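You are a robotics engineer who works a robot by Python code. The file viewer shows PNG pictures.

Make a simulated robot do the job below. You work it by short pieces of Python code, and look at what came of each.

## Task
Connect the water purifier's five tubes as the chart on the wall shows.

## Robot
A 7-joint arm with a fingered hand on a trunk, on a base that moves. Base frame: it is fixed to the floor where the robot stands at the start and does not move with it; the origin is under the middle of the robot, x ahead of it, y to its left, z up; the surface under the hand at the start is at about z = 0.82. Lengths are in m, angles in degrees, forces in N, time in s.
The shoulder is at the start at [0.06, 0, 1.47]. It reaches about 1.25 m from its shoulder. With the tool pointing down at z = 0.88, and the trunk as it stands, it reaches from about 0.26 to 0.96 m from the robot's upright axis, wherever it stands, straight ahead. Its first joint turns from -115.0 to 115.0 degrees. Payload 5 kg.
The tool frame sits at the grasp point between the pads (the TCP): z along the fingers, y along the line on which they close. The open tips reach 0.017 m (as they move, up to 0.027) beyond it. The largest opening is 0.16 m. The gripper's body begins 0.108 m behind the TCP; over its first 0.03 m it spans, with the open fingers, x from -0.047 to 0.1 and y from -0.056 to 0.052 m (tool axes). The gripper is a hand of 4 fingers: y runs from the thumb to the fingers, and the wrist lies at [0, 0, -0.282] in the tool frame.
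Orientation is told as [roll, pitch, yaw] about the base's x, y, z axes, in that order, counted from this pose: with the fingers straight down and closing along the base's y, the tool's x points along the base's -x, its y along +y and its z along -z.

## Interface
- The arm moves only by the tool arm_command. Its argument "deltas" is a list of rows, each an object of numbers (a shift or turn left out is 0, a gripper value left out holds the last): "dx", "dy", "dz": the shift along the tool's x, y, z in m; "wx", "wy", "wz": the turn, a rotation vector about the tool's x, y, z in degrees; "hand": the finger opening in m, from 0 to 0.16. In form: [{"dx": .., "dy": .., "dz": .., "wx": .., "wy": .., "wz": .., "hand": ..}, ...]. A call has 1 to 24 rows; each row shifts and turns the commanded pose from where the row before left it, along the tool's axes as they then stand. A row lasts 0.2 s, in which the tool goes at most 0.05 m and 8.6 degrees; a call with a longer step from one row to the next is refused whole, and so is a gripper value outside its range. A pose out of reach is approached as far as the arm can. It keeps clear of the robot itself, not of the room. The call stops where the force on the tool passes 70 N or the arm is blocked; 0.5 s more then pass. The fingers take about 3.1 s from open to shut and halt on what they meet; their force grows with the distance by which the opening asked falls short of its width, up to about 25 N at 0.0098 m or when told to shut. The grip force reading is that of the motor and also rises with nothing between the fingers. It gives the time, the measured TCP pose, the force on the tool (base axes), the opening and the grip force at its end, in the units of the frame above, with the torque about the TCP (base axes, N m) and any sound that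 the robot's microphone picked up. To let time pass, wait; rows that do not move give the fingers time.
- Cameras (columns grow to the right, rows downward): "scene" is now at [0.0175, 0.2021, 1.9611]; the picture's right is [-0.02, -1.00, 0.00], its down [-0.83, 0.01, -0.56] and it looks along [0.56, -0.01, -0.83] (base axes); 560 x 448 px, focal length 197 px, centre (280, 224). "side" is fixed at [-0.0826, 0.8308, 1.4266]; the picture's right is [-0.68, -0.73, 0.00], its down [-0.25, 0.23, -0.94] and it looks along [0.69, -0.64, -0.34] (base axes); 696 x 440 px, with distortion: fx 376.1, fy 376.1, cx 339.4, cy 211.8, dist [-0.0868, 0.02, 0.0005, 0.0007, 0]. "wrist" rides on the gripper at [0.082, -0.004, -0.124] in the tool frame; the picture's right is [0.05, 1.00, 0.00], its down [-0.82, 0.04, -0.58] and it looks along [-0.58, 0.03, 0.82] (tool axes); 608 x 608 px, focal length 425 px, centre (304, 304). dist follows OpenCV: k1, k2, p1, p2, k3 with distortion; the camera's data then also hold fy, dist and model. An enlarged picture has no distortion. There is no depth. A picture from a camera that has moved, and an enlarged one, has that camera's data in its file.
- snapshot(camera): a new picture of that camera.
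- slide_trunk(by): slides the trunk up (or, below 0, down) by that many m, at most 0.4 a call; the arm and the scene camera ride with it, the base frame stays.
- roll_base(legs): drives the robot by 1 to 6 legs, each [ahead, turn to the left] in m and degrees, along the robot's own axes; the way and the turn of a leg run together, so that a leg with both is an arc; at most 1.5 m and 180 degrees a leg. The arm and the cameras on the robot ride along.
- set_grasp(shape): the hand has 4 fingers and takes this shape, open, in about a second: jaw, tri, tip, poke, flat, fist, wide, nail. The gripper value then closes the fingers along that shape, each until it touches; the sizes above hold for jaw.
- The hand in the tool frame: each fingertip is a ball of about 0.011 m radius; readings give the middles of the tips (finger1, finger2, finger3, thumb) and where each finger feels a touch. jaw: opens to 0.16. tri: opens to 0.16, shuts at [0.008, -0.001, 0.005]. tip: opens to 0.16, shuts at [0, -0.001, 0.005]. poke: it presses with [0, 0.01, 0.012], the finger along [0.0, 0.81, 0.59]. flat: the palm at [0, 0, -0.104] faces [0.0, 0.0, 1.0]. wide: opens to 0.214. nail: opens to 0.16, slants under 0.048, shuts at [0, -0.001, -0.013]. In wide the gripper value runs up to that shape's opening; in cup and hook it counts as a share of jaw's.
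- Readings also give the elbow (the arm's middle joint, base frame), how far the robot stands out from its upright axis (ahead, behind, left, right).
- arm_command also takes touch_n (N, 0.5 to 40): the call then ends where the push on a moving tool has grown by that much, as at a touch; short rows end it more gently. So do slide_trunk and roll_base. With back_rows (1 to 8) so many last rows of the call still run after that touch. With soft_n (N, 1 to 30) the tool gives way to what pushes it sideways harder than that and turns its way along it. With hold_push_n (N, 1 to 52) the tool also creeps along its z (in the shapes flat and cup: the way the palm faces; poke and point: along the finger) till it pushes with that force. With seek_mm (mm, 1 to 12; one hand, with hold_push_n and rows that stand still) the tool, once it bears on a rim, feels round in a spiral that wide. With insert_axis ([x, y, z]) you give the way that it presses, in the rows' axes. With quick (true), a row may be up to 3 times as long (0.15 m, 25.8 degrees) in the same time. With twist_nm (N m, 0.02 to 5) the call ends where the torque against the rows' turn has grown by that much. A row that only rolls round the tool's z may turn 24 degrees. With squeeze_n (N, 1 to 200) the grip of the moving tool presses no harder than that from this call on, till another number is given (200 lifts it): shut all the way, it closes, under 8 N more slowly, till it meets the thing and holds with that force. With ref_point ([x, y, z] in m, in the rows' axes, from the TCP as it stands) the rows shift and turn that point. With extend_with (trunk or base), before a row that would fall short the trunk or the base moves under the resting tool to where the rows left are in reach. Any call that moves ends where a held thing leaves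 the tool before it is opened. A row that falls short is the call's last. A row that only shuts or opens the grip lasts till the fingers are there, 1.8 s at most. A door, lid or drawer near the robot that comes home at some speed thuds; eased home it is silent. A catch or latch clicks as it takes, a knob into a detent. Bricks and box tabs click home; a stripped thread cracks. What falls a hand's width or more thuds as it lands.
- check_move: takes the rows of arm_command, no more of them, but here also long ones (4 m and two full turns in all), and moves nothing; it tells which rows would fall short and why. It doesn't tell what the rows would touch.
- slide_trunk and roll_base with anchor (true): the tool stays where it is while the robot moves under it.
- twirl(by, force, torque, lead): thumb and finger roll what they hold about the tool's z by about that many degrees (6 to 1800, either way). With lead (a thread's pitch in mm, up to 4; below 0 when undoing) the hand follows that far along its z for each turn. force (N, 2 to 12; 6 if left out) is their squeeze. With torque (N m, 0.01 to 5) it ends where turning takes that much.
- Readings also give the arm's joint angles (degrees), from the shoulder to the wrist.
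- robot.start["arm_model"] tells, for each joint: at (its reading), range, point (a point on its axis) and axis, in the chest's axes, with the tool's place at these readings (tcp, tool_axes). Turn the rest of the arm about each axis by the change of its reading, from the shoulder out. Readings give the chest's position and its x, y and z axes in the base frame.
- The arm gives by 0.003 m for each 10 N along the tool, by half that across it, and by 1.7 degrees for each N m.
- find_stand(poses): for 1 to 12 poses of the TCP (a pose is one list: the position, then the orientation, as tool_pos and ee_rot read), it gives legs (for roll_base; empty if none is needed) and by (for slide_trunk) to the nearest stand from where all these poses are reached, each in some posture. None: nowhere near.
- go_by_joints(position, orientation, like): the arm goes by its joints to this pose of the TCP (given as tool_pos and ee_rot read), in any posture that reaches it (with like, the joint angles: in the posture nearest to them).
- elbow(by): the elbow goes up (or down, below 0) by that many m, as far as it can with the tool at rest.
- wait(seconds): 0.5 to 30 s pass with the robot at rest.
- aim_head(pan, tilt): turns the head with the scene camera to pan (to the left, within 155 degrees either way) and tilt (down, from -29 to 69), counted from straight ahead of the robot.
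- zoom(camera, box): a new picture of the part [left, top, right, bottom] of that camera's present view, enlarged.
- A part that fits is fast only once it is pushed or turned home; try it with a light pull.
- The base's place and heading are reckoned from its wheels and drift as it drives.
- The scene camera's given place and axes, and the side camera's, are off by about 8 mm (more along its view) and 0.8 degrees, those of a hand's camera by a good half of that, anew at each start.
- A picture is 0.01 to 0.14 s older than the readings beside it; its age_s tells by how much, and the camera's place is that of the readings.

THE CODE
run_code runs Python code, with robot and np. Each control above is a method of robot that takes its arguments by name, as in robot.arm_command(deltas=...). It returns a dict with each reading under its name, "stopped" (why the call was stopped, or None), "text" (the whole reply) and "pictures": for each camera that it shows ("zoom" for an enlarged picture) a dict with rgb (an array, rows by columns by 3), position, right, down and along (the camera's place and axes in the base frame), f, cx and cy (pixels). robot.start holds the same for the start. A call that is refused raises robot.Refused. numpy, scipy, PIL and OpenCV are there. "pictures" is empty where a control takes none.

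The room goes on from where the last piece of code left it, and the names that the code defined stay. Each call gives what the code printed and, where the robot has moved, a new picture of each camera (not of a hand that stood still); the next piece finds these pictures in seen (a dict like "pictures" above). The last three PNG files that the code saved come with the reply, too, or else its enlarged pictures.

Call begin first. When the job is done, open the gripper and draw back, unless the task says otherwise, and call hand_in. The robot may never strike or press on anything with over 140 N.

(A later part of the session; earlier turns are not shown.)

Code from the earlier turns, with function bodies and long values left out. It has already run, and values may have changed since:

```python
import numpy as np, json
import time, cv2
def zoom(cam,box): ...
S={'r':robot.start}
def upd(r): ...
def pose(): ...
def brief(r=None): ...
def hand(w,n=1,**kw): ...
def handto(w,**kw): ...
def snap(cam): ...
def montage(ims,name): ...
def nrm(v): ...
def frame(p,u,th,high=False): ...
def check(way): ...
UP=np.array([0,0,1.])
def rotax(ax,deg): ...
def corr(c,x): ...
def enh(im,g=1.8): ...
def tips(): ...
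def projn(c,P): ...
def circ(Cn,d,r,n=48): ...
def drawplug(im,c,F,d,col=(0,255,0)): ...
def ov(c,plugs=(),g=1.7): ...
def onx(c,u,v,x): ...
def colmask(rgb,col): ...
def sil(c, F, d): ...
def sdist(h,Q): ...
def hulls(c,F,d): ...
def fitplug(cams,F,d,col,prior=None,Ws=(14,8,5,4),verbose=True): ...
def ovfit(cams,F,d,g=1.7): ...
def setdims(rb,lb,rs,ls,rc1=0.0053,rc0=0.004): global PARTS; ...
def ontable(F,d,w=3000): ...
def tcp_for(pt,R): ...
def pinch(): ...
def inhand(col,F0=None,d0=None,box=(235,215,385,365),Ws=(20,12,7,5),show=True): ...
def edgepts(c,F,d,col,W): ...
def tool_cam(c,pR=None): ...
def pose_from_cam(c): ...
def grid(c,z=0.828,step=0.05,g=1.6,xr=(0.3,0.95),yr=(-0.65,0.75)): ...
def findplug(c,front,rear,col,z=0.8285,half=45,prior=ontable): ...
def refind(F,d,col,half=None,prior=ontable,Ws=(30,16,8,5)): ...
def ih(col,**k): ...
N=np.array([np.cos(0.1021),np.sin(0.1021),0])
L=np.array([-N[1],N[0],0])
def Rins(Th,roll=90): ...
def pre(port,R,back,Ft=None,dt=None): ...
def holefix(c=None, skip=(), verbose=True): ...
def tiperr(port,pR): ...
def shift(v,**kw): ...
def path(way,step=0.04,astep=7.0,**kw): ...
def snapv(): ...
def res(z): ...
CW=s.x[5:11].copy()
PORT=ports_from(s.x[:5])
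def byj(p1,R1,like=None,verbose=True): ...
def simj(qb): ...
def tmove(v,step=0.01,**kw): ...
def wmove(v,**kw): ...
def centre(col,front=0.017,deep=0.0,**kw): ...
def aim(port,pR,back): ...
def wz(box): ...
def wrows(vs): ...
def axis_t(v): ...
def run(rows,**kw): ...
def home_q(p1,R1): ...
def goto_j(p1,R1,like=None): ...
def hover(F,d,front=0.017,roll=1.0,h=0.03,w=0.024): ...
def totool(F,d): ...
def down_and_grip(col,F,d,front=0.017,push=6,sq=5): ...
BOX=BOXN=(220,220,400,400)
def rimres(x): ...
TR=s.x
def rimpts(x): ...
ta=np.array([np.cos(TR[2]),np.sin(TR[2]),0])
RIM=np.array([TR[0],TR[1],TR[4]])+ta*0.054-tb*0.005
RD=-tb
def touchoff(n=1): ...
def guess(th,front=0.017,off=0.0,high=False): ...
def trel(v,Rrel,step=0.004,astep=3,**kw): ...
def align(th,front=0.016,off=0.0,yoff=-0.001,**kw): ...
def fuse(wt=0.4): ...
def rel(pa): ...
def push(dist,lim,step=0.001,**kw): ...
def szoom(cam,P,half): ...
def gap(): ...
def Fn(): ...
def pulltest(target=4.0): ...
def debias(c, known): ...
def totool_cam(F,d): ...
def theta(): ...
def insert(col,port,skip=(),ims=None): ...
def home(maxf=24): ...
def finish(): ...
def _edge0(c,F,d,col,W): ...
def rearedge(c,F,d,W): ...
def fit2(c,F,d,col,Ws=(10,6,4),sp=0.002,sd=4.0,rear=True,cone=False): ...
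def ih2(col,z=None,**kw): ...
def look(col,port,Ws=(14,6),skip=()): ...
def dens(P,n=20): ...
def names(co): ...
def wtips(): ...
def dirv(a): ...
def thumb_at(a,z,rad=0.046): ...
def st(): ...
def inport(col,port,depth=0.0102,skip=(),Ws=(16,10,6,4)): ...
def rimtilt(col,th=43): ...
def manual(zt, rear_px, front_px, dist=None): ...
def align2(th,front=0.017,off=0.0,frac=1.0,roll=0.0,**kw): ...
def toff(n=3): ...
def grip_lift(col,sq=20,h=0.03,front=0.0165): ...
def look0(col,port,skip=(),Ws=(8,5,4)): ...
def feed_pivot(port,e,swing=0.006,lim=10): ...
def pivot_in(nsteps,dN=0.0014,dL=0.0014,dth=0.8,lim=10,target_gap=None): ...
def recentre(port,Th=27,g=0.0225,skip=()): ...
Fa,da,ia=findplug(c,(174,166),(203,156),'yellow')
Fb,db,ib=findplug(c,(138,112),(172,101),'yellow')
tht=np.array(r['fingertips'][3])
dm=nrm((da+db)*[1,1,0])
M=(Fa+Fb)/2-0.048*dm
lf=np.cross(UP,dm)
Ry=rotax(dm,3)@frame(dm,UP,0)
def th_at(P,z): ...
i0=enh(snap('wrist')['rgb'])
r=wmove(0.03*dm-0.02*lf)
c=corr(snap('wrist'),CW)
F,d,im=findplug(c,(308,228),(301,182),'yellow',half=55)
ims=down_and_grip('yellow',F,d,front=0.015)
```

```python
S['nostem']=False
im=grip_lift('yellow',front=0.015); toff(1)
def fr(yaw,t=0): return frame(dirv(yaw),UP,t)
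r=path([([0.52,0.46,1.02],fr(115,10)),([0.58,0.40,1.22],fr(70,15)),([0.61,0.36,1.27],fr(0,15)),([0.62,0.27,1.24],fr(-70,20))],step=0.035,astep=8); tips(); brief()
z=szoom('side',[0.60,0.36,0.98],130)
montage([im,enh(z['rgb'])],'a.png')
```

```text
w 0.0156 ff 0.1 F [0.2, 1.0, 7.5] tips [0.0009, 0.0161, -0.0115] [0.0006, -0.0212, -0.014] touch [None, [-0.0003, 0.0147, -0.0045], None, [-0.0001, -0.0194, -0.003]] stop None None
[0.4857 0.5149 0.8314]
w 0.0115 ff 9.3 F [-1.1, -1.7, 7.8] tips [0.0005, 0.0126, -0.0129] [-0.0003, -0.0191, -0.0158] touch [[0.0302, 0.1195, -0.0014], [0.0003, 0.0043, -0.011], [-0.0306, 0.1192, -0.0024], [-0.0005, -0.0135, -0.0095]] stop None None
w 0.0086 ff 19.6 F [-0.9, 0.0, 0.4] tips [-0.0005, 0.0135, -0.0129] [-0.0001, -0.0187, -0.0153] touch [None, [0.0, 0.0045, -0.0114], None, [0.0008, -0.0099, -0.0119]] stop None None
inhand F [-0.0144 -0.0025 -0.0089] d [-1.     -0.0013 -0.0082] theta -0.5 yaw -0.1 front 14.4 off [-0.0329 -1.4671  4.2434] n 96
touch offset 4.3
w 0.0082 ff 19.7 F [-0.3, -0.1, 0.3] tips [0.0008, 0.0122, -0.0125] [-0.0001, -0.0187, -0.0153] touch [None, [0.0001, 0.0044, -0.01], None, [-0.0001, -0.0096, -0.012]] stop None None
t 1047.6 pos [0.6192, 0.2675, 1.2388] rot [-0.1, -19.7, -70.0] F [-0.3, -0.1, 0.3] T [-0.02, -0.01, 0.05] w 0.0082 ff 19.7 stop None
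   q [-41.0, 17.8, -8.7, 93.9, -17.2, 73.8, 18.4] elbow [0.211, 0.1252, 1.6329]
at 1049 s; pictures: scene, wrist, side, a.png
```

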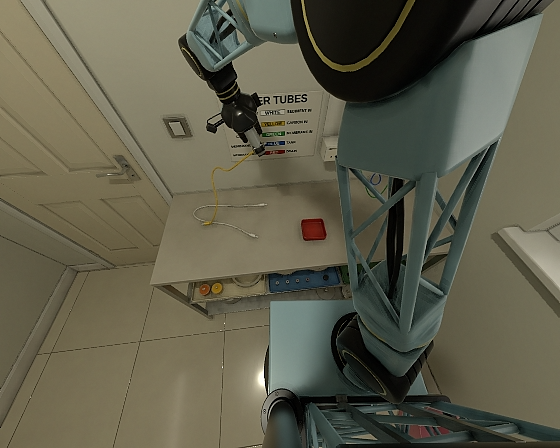

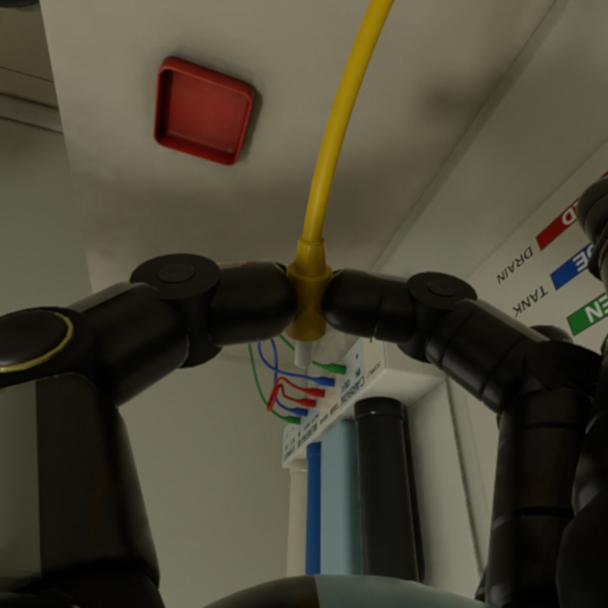

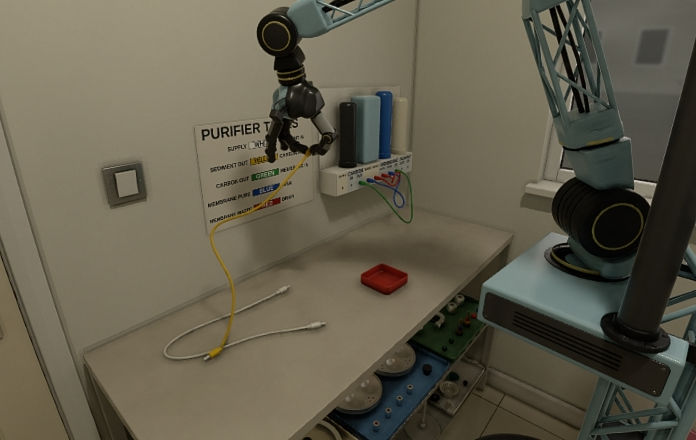

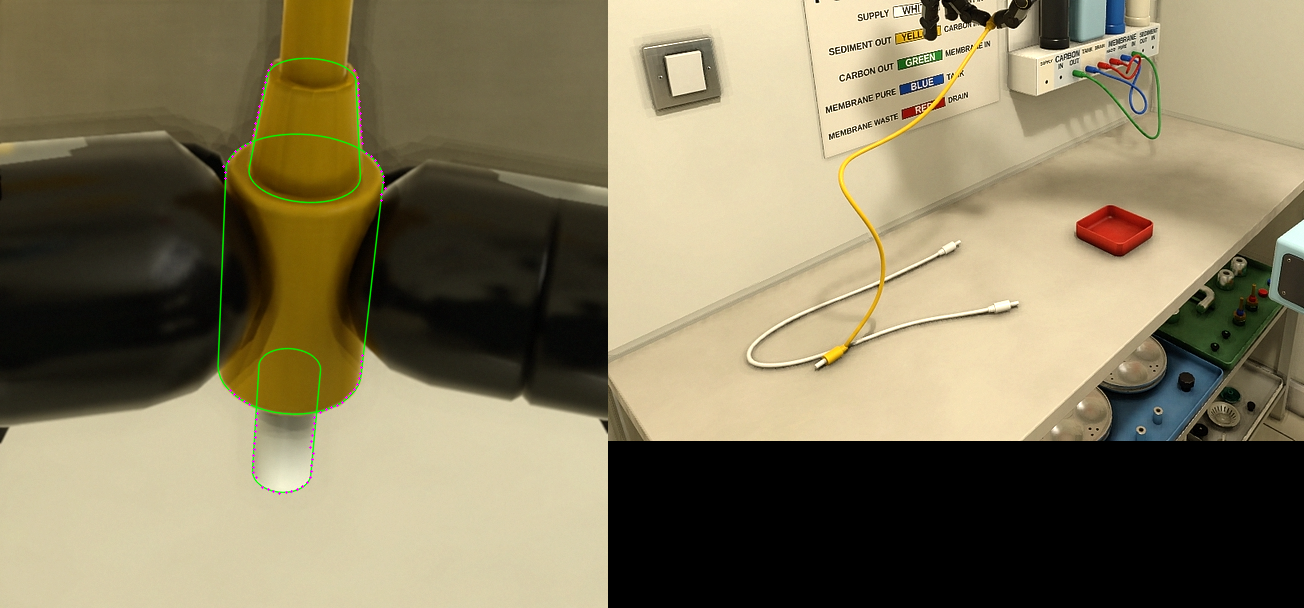

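```python
Rt=rotax(RD,3)@frame(RD,UP,8)
r=path([([0.63,0.10,1.12],fr(-88,15)),([0.62,0.00,0.98],Rt),(tcp_for(RIM+[0,0,0.035],Rt),Rt)],step=0.03,astep=6); brief(); tips()
i0=ih('yellow',Ws=(20,12,6,4)); toff(1)
c=corr(snap('wrist'),CW); im=ov(c); cv2.polylines(im,[np.round(projn(c,rimpts(TR))).astype(np.int32)],True,(0,255,0),1)
p,R=pose(); print(p+R@S['Ft']-RIM,R@S['dt'])
montage([i0,im,enh(zoom('side',[160,230,420,390])['rgb'])],'a.png')
```

```text
t 1057.1 pos [0.6163, 0.0357, 0.8722] rot [3.1, -8.2, -89.7] F [0.6, -0.2, -1.0] T [0.02, -0.01, 0.01] w 0.0075 ff 19.8 stop None
   q [-19.0, 35.7, -13.2, 121.3, -2.2, 21.7, 9.8] elbow [0.3707, 0.1006, 1.5541]
w 0.0075 ff 19.8 F [0.6, -0.2, -1.0] tips [0.0008, 0.0122, -0.0125] [-0.0001, -0.0187, -0.0153] touch [None, [0.0012, 0.0055, -0.0086], None, [-0.0002, -0.0099, -0.011]] stop None None
inhand F [-0.0148 -0.0025 -0.0083] d [-0.9965  0.0099 -0.0826] theta -4.7 yaw 0.6 front 14.4 off [-0.5046 -1.6595  5.8925] n 80
touch offset 7.1
[-0.0009 -0.0135  0.0338] [ 0.0105 -0.9745  0.2243]
at 1057 s; pictures: scene, wrist, side, a.png
```

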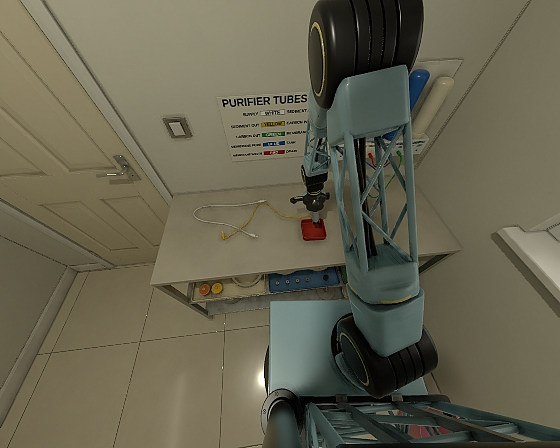

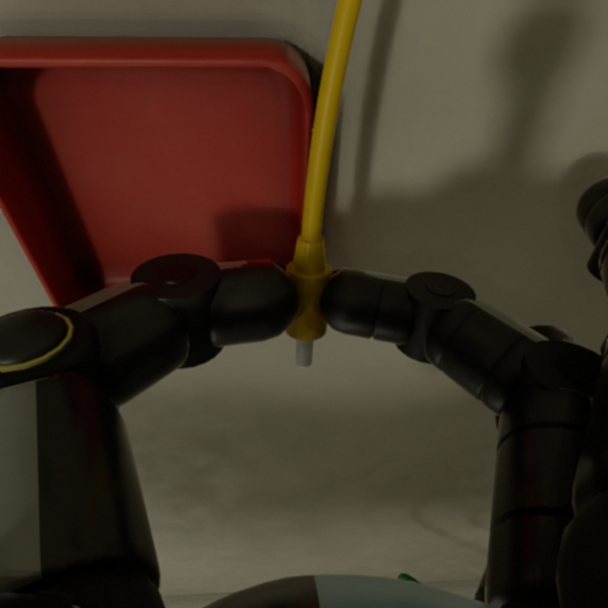

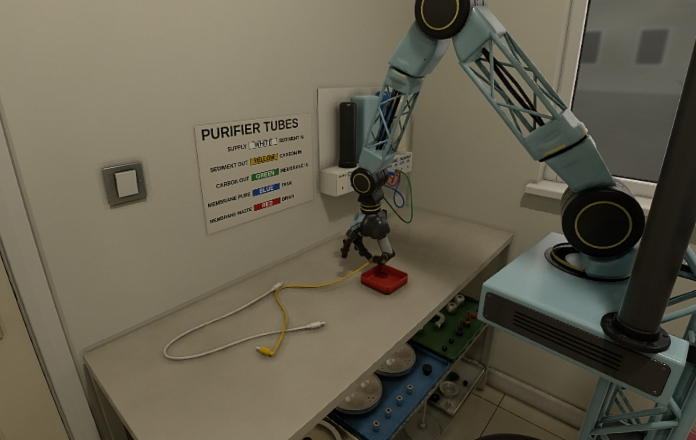

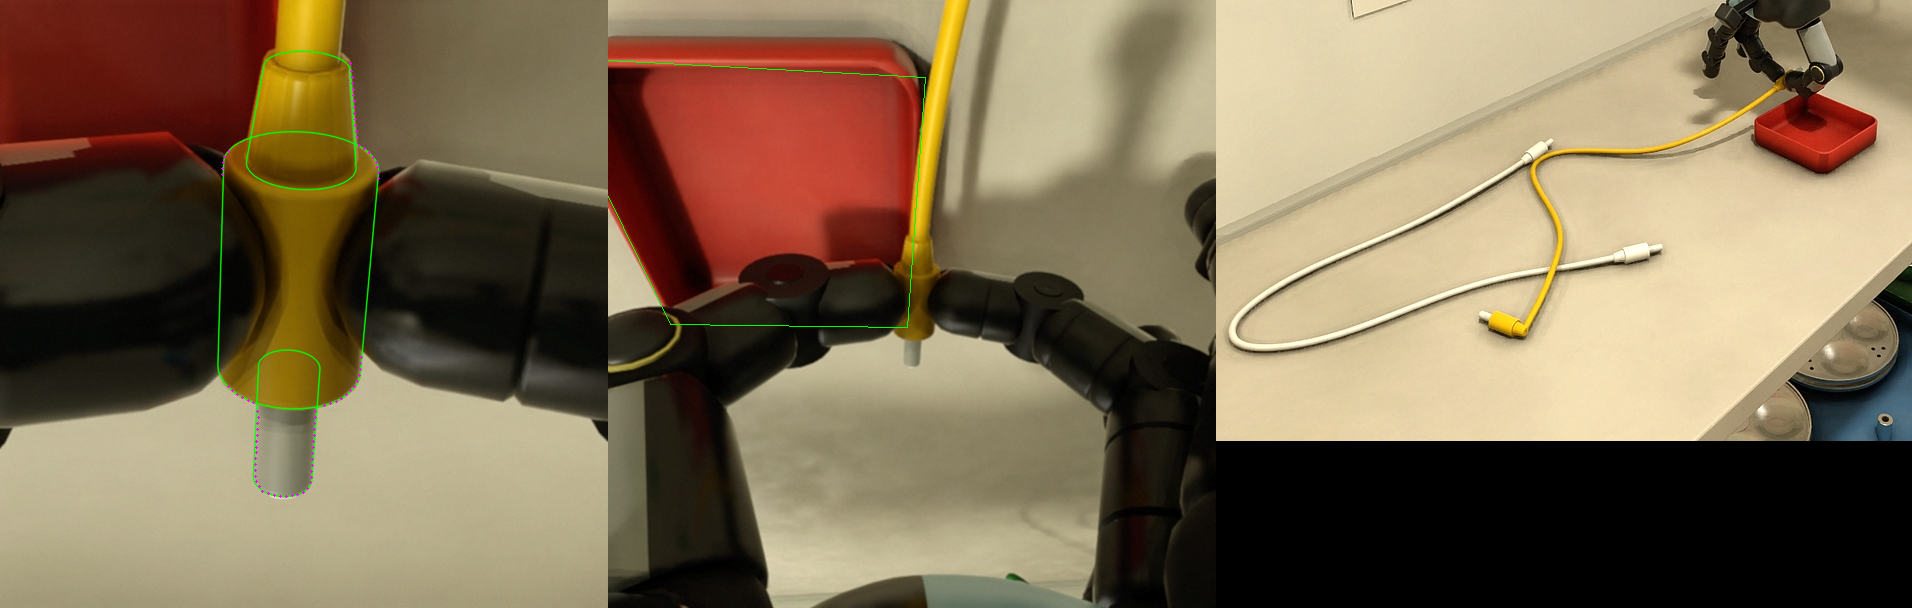

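```python
def rim_down(col):
    p,R=pose(); ax=p+R@(S['Ft']-0.020*S['dt']); print((ax-RIM)@ta, ax[2]-RIM[2])
    r=wmove(-ta*((ax-RIM)@ta+0.0005)+[0,0,-(ax[2]-RIM[2]-0.012)],step=0.005)
    r=wmove([0,0,-0.006],step=0.001,touch_n=1.8); tips(); print(pinch()-RIM)
    r=hand(0.0155); tips()
    i0=ih(col,Ws=(20,12,6,4)); p,R=pose(); print(p+R@S['Ft']-RIM,R@S['dt']); return i0
i0=rim_down('yellow')
montage([i0,enh(zoom('side',[340,235,410,295])['rgb'])],'a.png')
```

```text
-0.0010384198592423882 0.029362500246021828
STOPPED stopped in row 5: the force on the tool changed by as much as was asked; the commanded pos
w 0.0075 ff 19.6 F [-0.5, 0.0, 1.0] tips [0.0008, 0.0122, -0.0125] [-0.0001, -0.0187, -0.0153] touch [None, [0.0013, 0.0049, -0.0102], None, [-0.0003, -0.0084, -0.0104]] stop stopped in row 5: the force on the tool changed by as much as was asked; the commanded pose now lies on the row's line, as far along as the tool got None
[0.0024 0.0013 0.0153]
w 0.0157 ff 0.1 F [-0.6, 1.1, 0.2] tips [0.0001, 0.018, -0.0119] [-0.0004, -0.021, -0.0144] touch None stop None None
inhand F [-0.0203 -0.004  -0.001 ] d [-0.9774 -0.0373  0.2082] theta 12.0 yaw -2.1 front 22.4 off [ 1.6532 -2.1342  7.3789] n 52
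[ 0.0002 -0.0205  0.0058] [-0.019  -0.9972 -0.0718]
at 1061 s; pictures: scene, wrist, side, a.png
```

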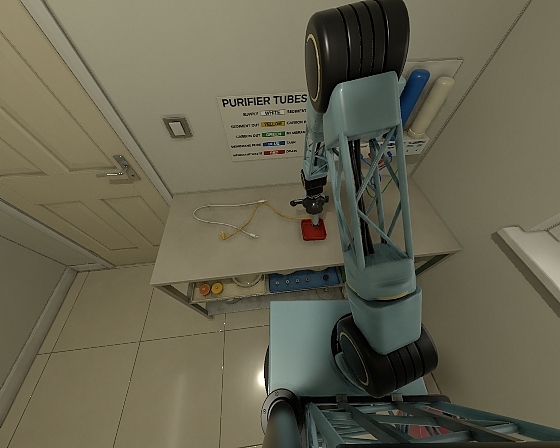

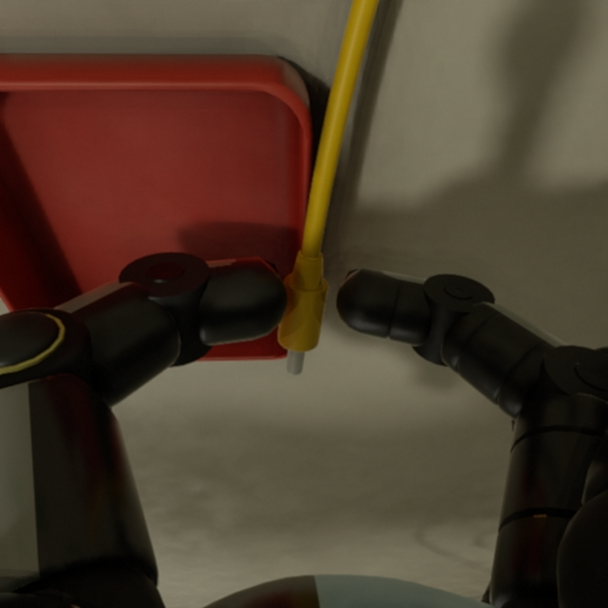

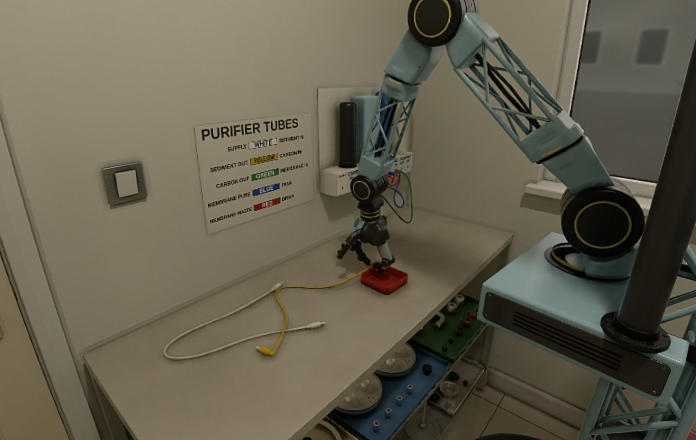

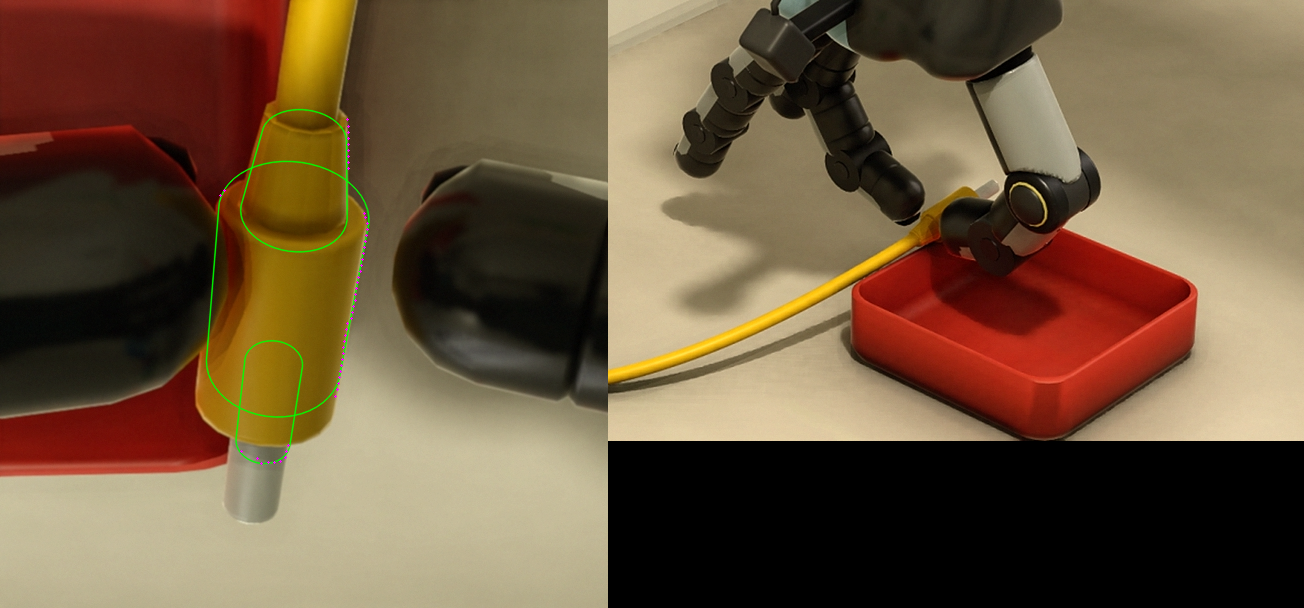

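```python
guess(-6,0.020,0.006); S['Ft']=S['Ft']+[0,-0.003,0]
i0=ih('yellow',Ws=(14,8,5,4)); p,R=pose(); print(p+R@S['Ft']-RIM,R@S['dt'])
r=align2(15,front=0.017,off=0.002,frac=0.8,roll=2.0,astep=2.5); tips(); print(pinch()-RIM)
i1=ih('yellow',Ws=(24,14,8,5,4)); p,R=pose(); print(p+R@S['Ft']-RIM,R@S['dt'])
montage([i0,i1],'a.png')
```

```text
inhand F [-0.0203 -0.0048 -0.0074] d [-0.9973 -0.066  -0.031 ] theta -1.8 yaw -3.8 front 20.4 off [-0.0292 -2.4589  6.186 ] n 96
[-0.001  -0.0197  0.0122] [-0.0607 -0.9843  0.1659]
align [-7.2 -1.4  3.4] [ -1.6 -16.8   3.3]
w 0.0156 ff 0.0 F [0.5, 0.9, 0.9] tips [0.0001, 0.018, -0.0119] [-0.0004, -0.021, -0.0144] touch None stop None None
[-0.0007 -0.0035  0.011 ]
inhand F [-0.0207 -0.0033 -0.0055] d [-0.9814 -0.0851  0.1721] theta 9.9 yaw -4.9 front 21.8 off [ 0.6984 -0.4095  3.7802] n 103
[-0.004  -0.0254  0.0125] [-0.1482 -0.9595  0.2394]
at 1064 s; pictures: scene, wrist, side, a.png
```

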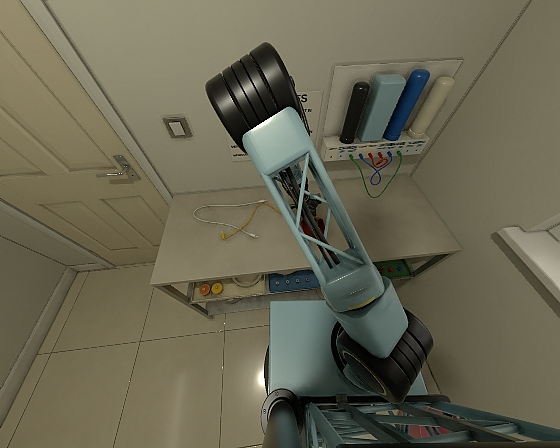

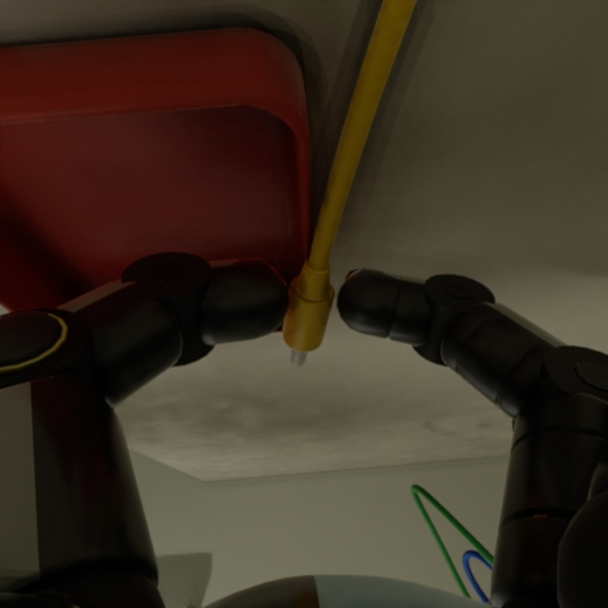

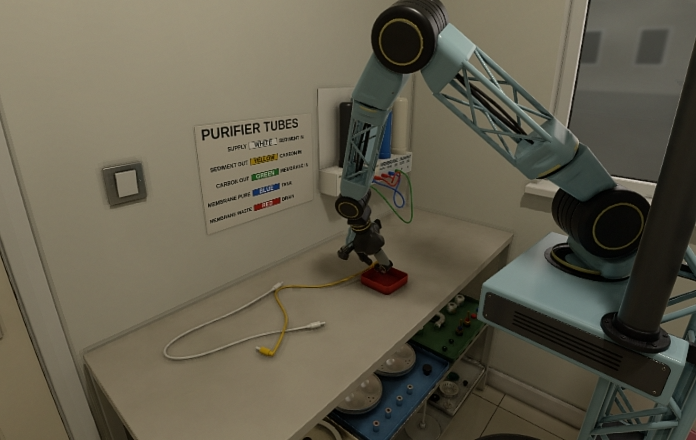

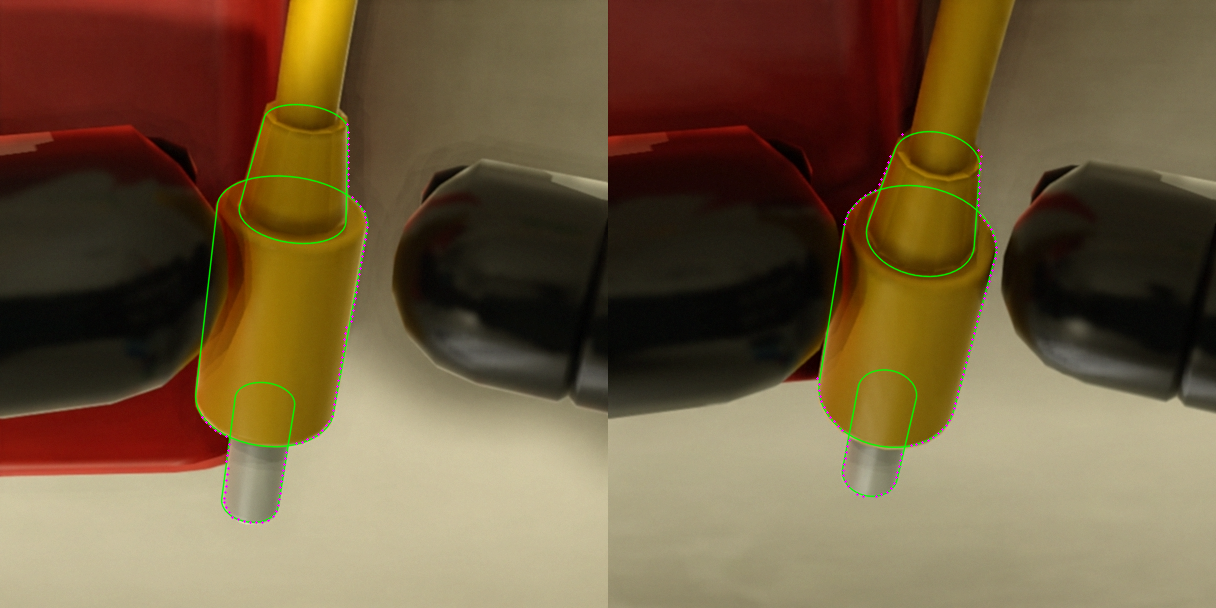

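```python
S['Ft']=S['Ft']+[0,0.0012,0]
r=align2(30,front=0.015,off=0.001,frac=0.5,roll=1.0,astep=2.5); tips(); print(pinch()-RIM)
S['Ft']=S['Ft']+0.002*S['dt']-[0,0.001,0]
i0=ih2('yellow',Ws=(20,12,6,4),sp=0.004,sd=8); p,R=pose(); print(p+R@S['Ft']-RIM,R@S['dt'])
montage([i0,enh(zoom('side',[340,235,410,295])['rgb'])],'a.png')
```

```text
align [-10.7   1.1   3.2] [ -0.1 -20.1   2.7]
w 0.0156 ff 0.1 F [-0.1, 0.2, -0.5] tips [0.0001, 0.018, -0.0119] [-0.0004, -0.021, -0.0144] touch None stop None None
[ 0.0001 -0.0095  0.0097]
inhand theta 30.4 yaw -2.2 front 18.0 off [ 1.1 -0.1  1.9] n [8, 37, 0, 13] res 0.50
[-0.0023 -0.0273  0.0118] [-0.1409 -0.9623  0.2326]
at 1066 s; pictures: scene, wrist, side, a.png
```

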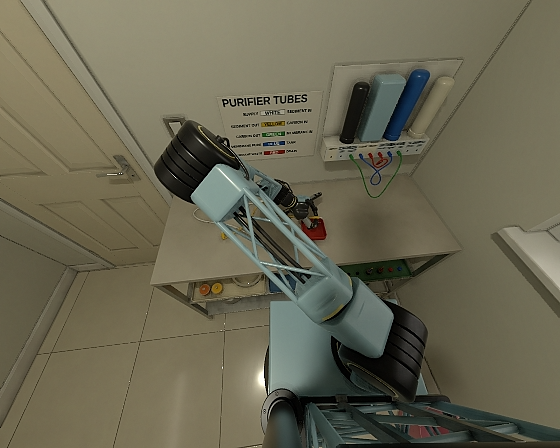

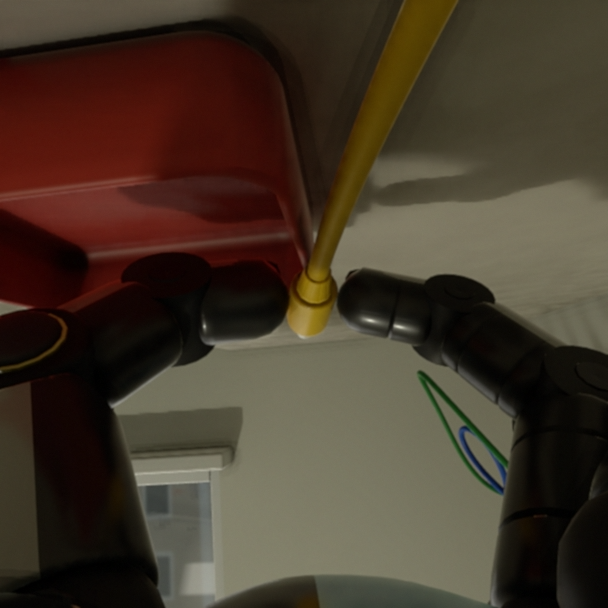

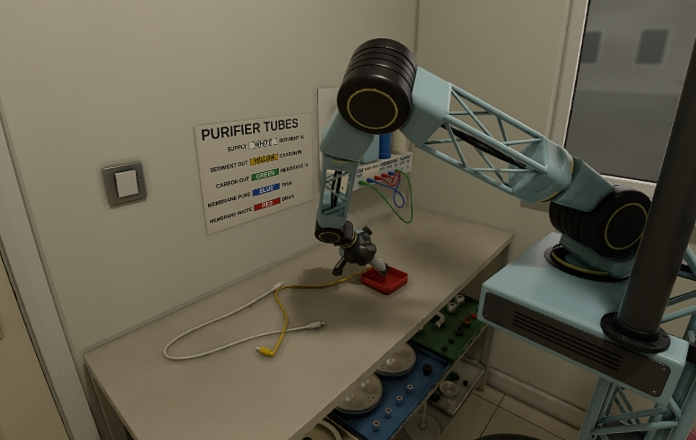

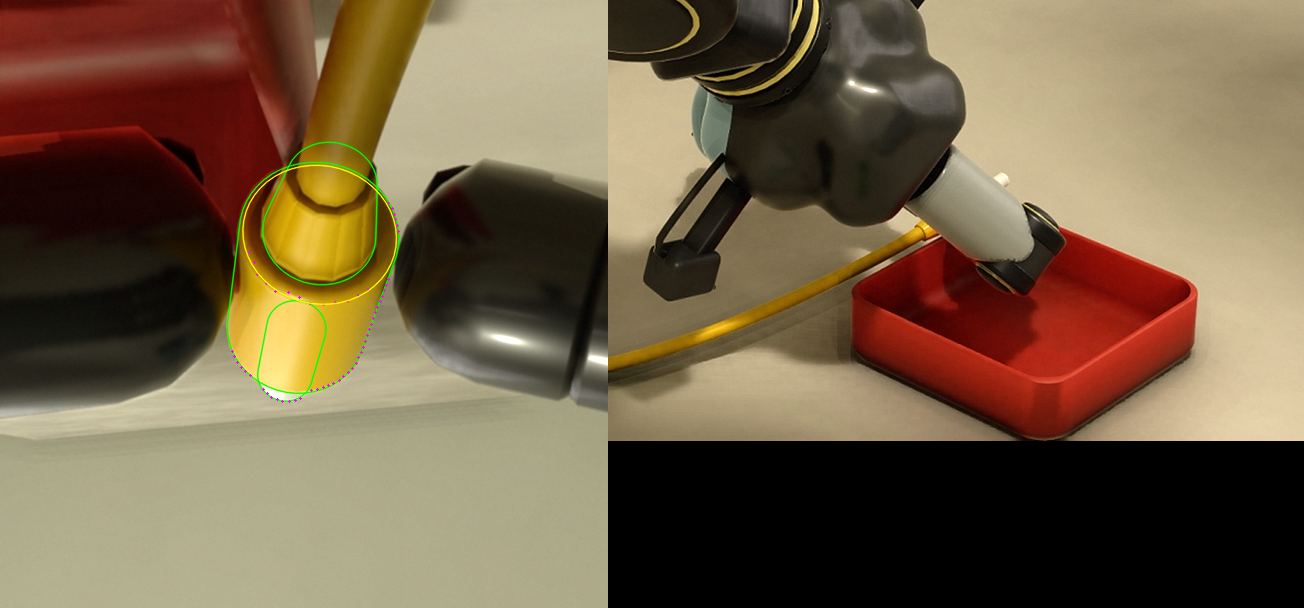

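```python
S['Ft']=S['Ft']+[0,0.0005,0]
r=align2(41,front=0.018,off=0.0008,frac=0.3,roll=1.0,astep=2); tips(); print(pinch()-RIM); print(wtips())
i0=ih2('yellow',Ws=(16,10,6,4),sp=0.003,sd=6)
r=hand(0.0,squeeze_n=4); tips(); toff(4)
i1=ih2('yellow',Ws=(12,6,4))
montage([i0,i1],'a.png')
```

```text
align [-1.7  1.5  0.9] [ -0.4 -10.6   1.1]
w 0.0156 ff 0.1 F [-0.4, -0.2, -0.7] tips [0.0001, 0.018, -0.0119] [-0.0004, -0.021, -0.0144] touch None stop None None
[ 0.0015 -0.0104  0.0109]
[[ 0.7449  0.0341  0.8544]
 [ 0.6346  0.023   0.8614]
 [ 0.7351 -0.0002  0.9019]
 [ 0.5959  0.0277  0.8577]]
inhand theta 40.9 yaw -0.7 front 17.2 off [ 0.2 -0.1  0.2] n [0, 37, 0, 13] res 0.23
w 0.012 ff 3.9 F [0.2, -0.1, 0.4] tips [0.0001, 0.0162, -0.0124] [-0.0006, -0.0191, -0.0146] touch [None, [0.0007, 0.007, -0.0126], None, [0.0002, -0.0084, -0.0137]] stop None None
touch offset 1.3
inhand theta 41.0 yaw -1.3 front 16.9 off [-0.  0. -0.] n [0, 24, 0, 13] res 0.17
at 1071 s; pictures: scene, wrist, side, a.png
```

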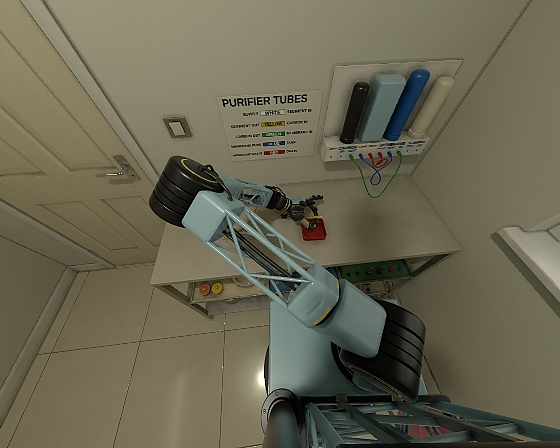

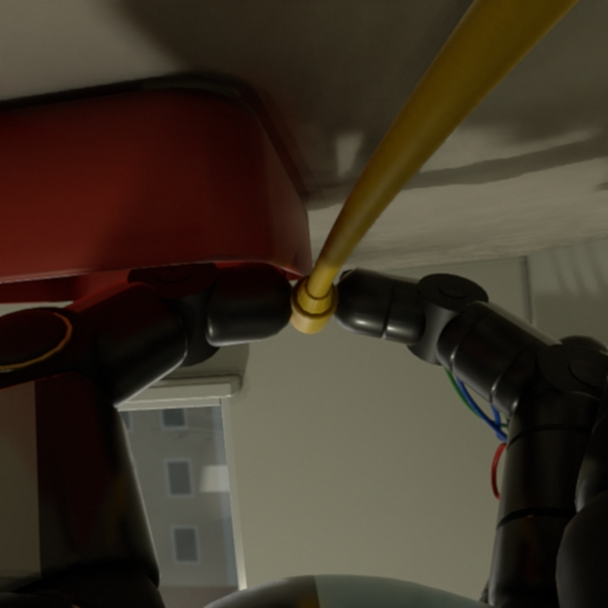

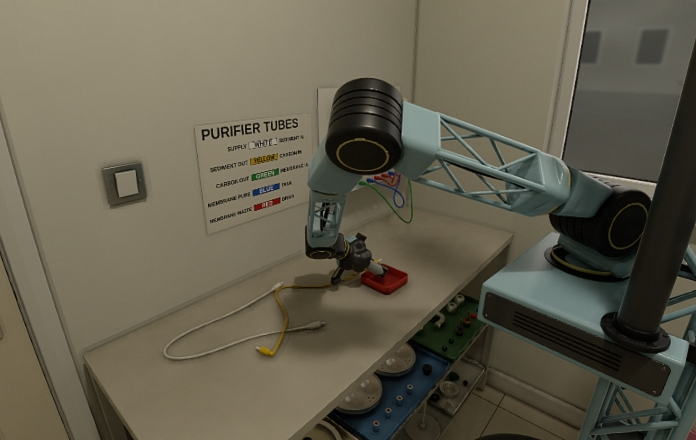

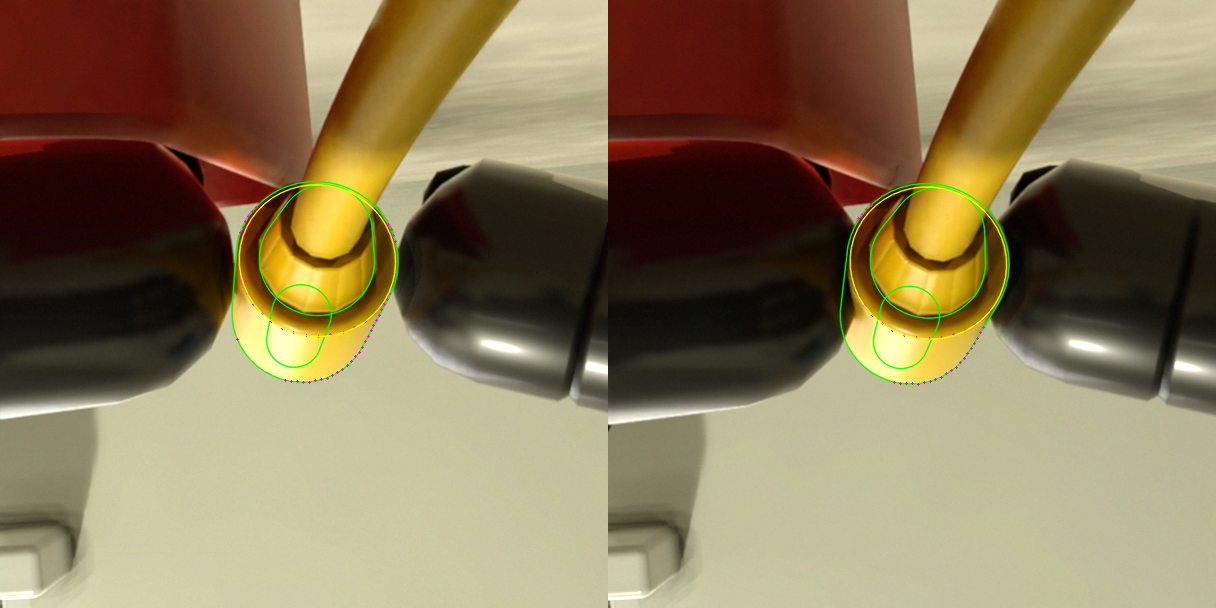

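```python
S['port']=8; S['nostem']=True
hand(0.0,squeeze_n=25); tips(); brief()
Rc=frame(dirv(-92),UP,55); Rd=frame(dirv(-80),UP,50); Ri=rotax(L,2)@Rins(40)
p,R=pose()
way=[(p+[0,0,0.03],R),(tcp_for([0.71,0.05,1.0],Rc),Rc),(tcp_for([0.72,-0.05,1.13],Rc),Rc),(tcp_for([0.70,-0.34,1.15],Rd),Rd),(tcp_for(PORT[8]-0.17*N-0.035*L+0.025*UP,Ri),Ri)]
rr=check(way)
if 'every row is in reach' in rr['text']:
    r=path(way,step=0.04,astep=8); brief(); tips(); toff(1)
    z=wz(BOX); i0=ih2('white',z=z,Ws=(16,10,6,4),sp=0.002,sd=5)
    montage([i0,enh(z['rgb'])],'a.png')
```

```text
w 0.0099 ff 25.2 F [-0.1, -0.8, 0.5] tips [0.0, 0.0151, -0.013] [-0.0004, -0.0177, -0.0148] touch [None, [0.0, 0.0076, -0.0125], None, [-0.0002, -0.0072, -0.0141]] stop None None
t 1071.7 pos [0.6168, 0.0147, 0.8522] rot [14.1, -54.2, -105.9] F [-0.1, -0.8, 0.5] T [0.0, 0.01, -0.01] w 0.0099 ff 25.2 stop None
   q [-59.9, 66.6, -46.0, 109.4, -10.7, 42.5, 44.5] elbow [0.3251, 0.3917, 1.3406]
every row is in reach
fingertips at the last pose, as now bent (base frame): [[0.695, -0.514, 0.965], [0.71, -0.484, 1.053], [0.737, -0.472, 0.964], [0.709, -0.482, 1.085]]
t 1081.6 pos [0.7196, -0.4923, 1.0686] rot [-88.8, 1.6, 45.6] F [-0.5, 0.5, 1.0] T [0.01, -0.03, -0.04] w 0.009 ff 25.2 stop None
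   q [-25.1, 108.8, -90.9, 120.4, 5.9, -50.3, -77.3] elbow [0.5052, 0.1601, 1.0064]
w 0.009 ff 25.2 F [-0.5, 0.5, 1.0] tips [0.0006, 0.0149, -0.0122] [-0.0004, -0.0177, -0.0148] touch [None, [0.0005, 0.0075, -0.0121], None, [-0.0001, -0.007, -0.0145]] stop None None
touch offset 0.4
inhand theta 40.1 yaw -3.2 front 16.7 off [-0.   0.7  0. ] n [0, 32, 0, 7] res 0.30
at 1082 s; pictures: scene, wrist, side, a.png
```

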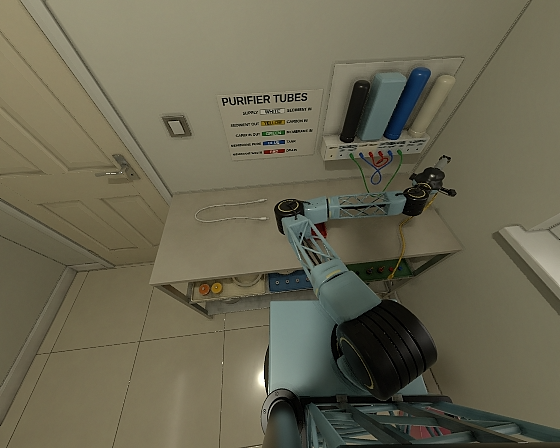

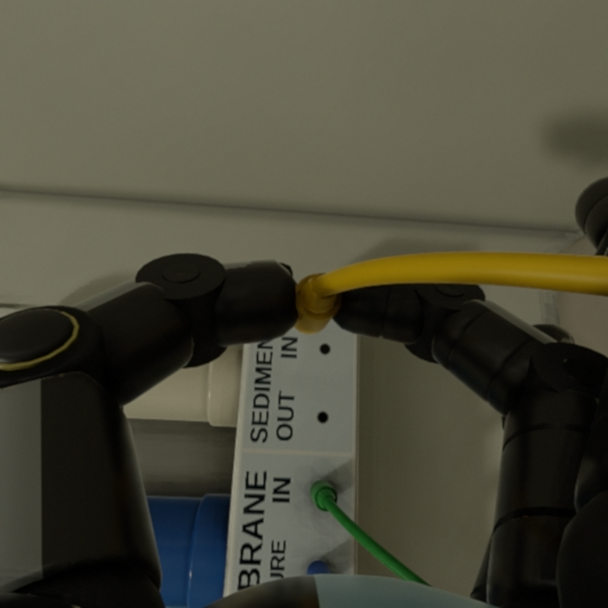

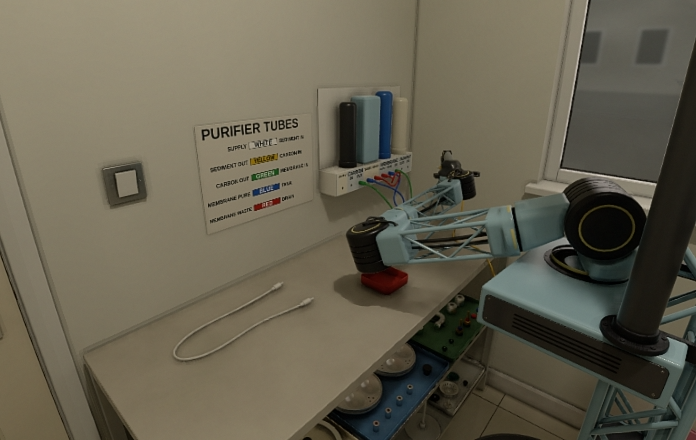

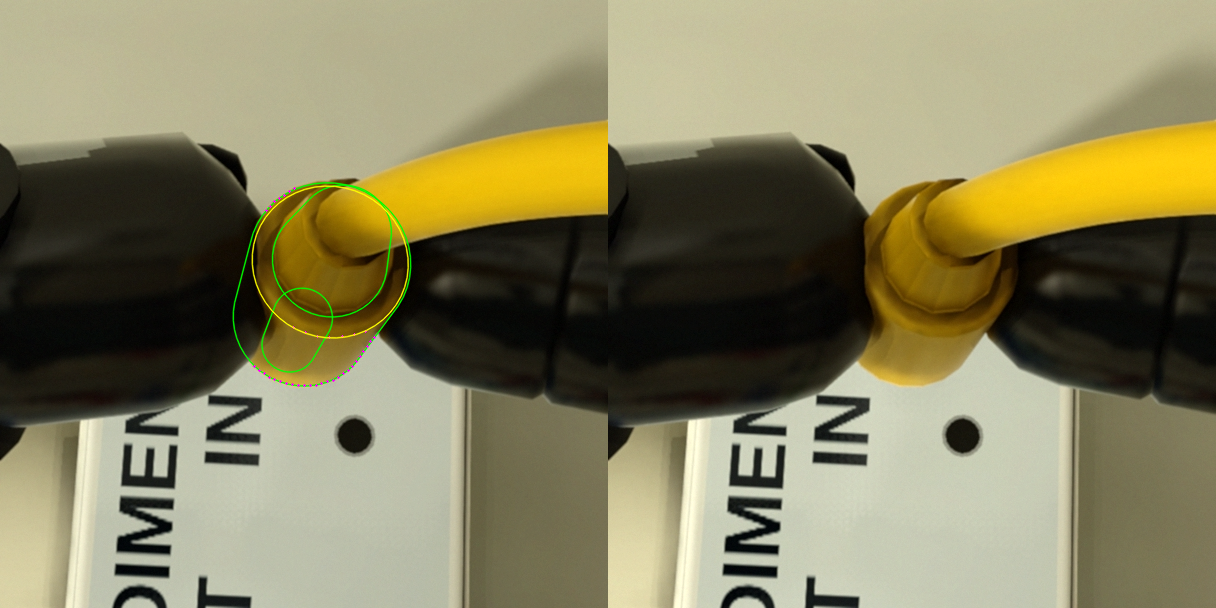

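```python
r=upd(robot.elbow(by=0.22)); brief(); print(r['text'].split('\n')[0][:200])
Ri=rotax(L,2.5)@Rins(40)
r=path([(pre(8,Ri,0.06)-0.035*L+0.005*UP,Ri),(pre(8,Ri,0.022)-0.028*L,Ri)],step=0.025); st()
r=path([(pre(8,Ri,0.012),Ri)],step=0.01); st(); brief()
im,pR,e=look('white',8,Ws=(10,6),skip=(2,3,4,5,6,7)); toff(1)
montage([im],'a.png')
```

```text
t 1089.2 pos [0.7191, -0.4942, 1.0679] rot [-88.5, 1.4, 45.6] F [0.4, 0.1, -0.7] T [-0.01, 0.02, 0.0] w 0.0087 ff 25.4 stop None
   q [-20.9, 81.0, -72.1, 120.4, 13.4, -55.7, -114.7] elbow [0.5381, 0.1395, 1.235]
clock: 1089.2
pinch(N,L,U) [-55.  -26.7   0.6] F [-0.2 -0.1 -1.1] Tz 0.02 w 0.0086 ff 25.2 ([-0.0001, 0.0078, -0.0124], [0.0004, -0.0075, -0.0144])
pinch(N,L,U) [-40.4   0.7  -0.5] F [-0.6 -0.4 -0.5] Tz 0.02 w 0.0086 ff 25.0 ([0.0002, 0.0083, -0.013], [-0.0001, -0.0066, -0.0146])
t 1092.4 pos [0.8467, -0.443, 1.0433] rot [-88.5, 2.2, 45.7] F [-0.6, -0.5, -0.5] T [-0.02, -0.01, 0.02] w 0.0086 ff 25.0 stop None
   q [-25.4, 84.7, -72.1, 106.5, 21.6, -39.1, -120.4] elbow [0.5298, 0.174, 1.1981]
inhand theta 41.5 yaw -3.3 front 17.1 off [-0.1  0.7 -0. ] n [0, 28, 0, 7] res 0.22
  off touch -1.0 vision -0.1
holes [9] shift [0.2031 0.5192 0.3038] res 0.05783171882768556
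tip rel port (N,L,U) mm [-10.8568  -0.8102  -1.3536] dir left -1.7 up 0.8
touch offset -0.7
at 1094 s; pictures: scene, wrist, side, a.png
```

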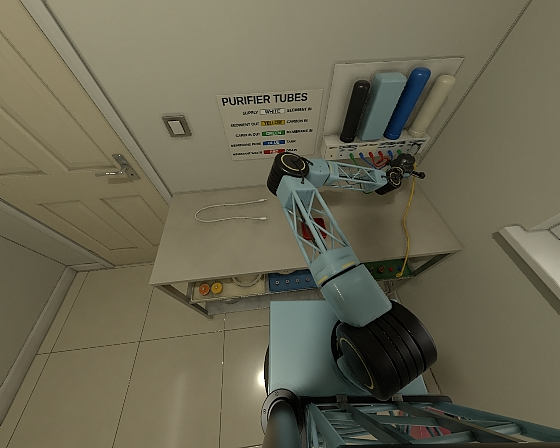

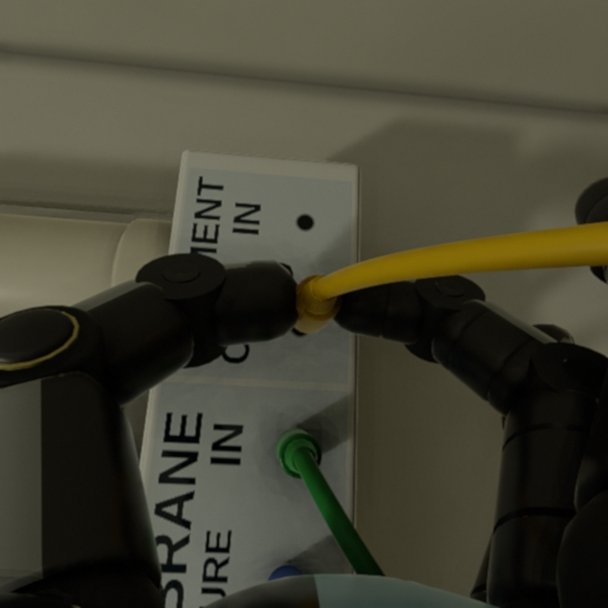

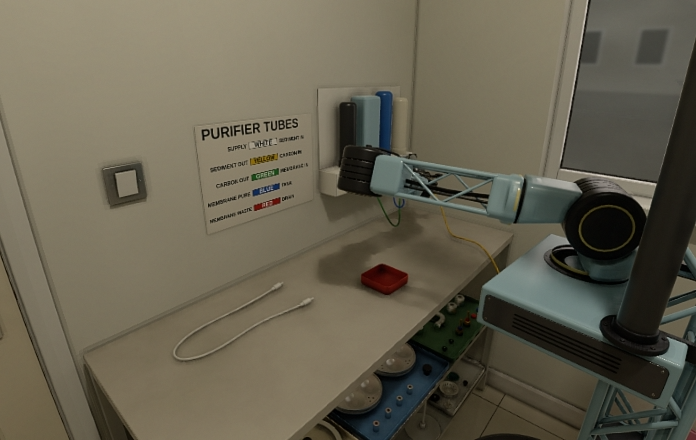

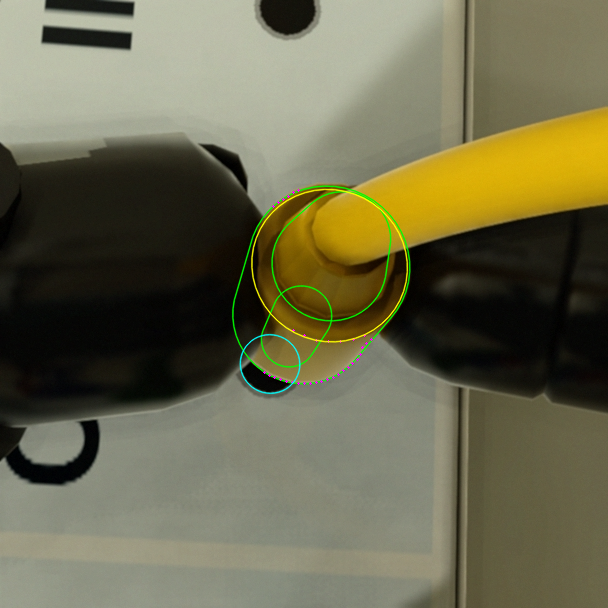

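```python
r=run(wrows([0.0008*L+0.0018*UP+0.003*N,0.003*N,np.zeros(3)])); st()
im,pR,e=look('white',8,Ws=(6,4),skip=(2,3,4,5,6,7))
lat=e-N*(e@N)-0.0005*UP; pa=pose()[0]
n=int(round((-(e@N)+0.010)/0.0015))
r=run(wrows([-lat,np.zeros(3)]+[0.0015*N]*n),touch_n=6); st(); print(rel(pa),'wanted',n*1.5)
im2,pR,e=look('white',8,Ws=(6,4),skip=(2,3,4,5,6,7))
montage([im,im2],'a.png')
```

```text
pinch(N,L,U) [-36.5   0.4   1.8] F [-1.2  1.4 -0.5] Tz 0.07 w 0.0086 ff 25.4 ([-0.0001, 0.0083, -0.0136], [-0.0001, -0.0072, -0.0145])
inhand theta 43.2 yaw -3.8 front 17.5 off [-0.1  0.9 -0. ] n [0, 29, 0, 7] res 0.26
  off touch -1.5 vision -0.1
holes [9] shift [-0.3445 -0.8923 -0.0032] res 0.10437405843137526
tip rel port (N,L,U) mm [-6.3687  0.067   1.0668] dir left -3.3 up 1.2
!! stopped in row 13: the force on the tool changed by as much as was asked; the commanded pose now lies on the row's line, as far along as the tool got
pinch(N,L,U) [-24.7   0.3   1.2] F [-0.6  1.2 -0.4] Tz 0.12 w 0.0085 ff 24.9 ([0.0008, 0.008, -0.0136], [-0.0016, -0.0082, -0.013])
[11.9 -0.1 -0.7] wanted 16.5
inhand theta 42.2 yaw -3.6 front 14.8 off [-0.4  0.7 -0.4] n [0, 28, 0, 7] res 0.19
  off touch -0.9 vision -0.6
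holes [9] shift [0.2647 0.518  0.7687] res 0.0808087849990784
tip rel port (N,L,U) mm [ 5.0958 -0.1558  0.0175] dir left -2.0 up 0.9
at 1104 s; pictures: scene, wrist, side, a.png
```

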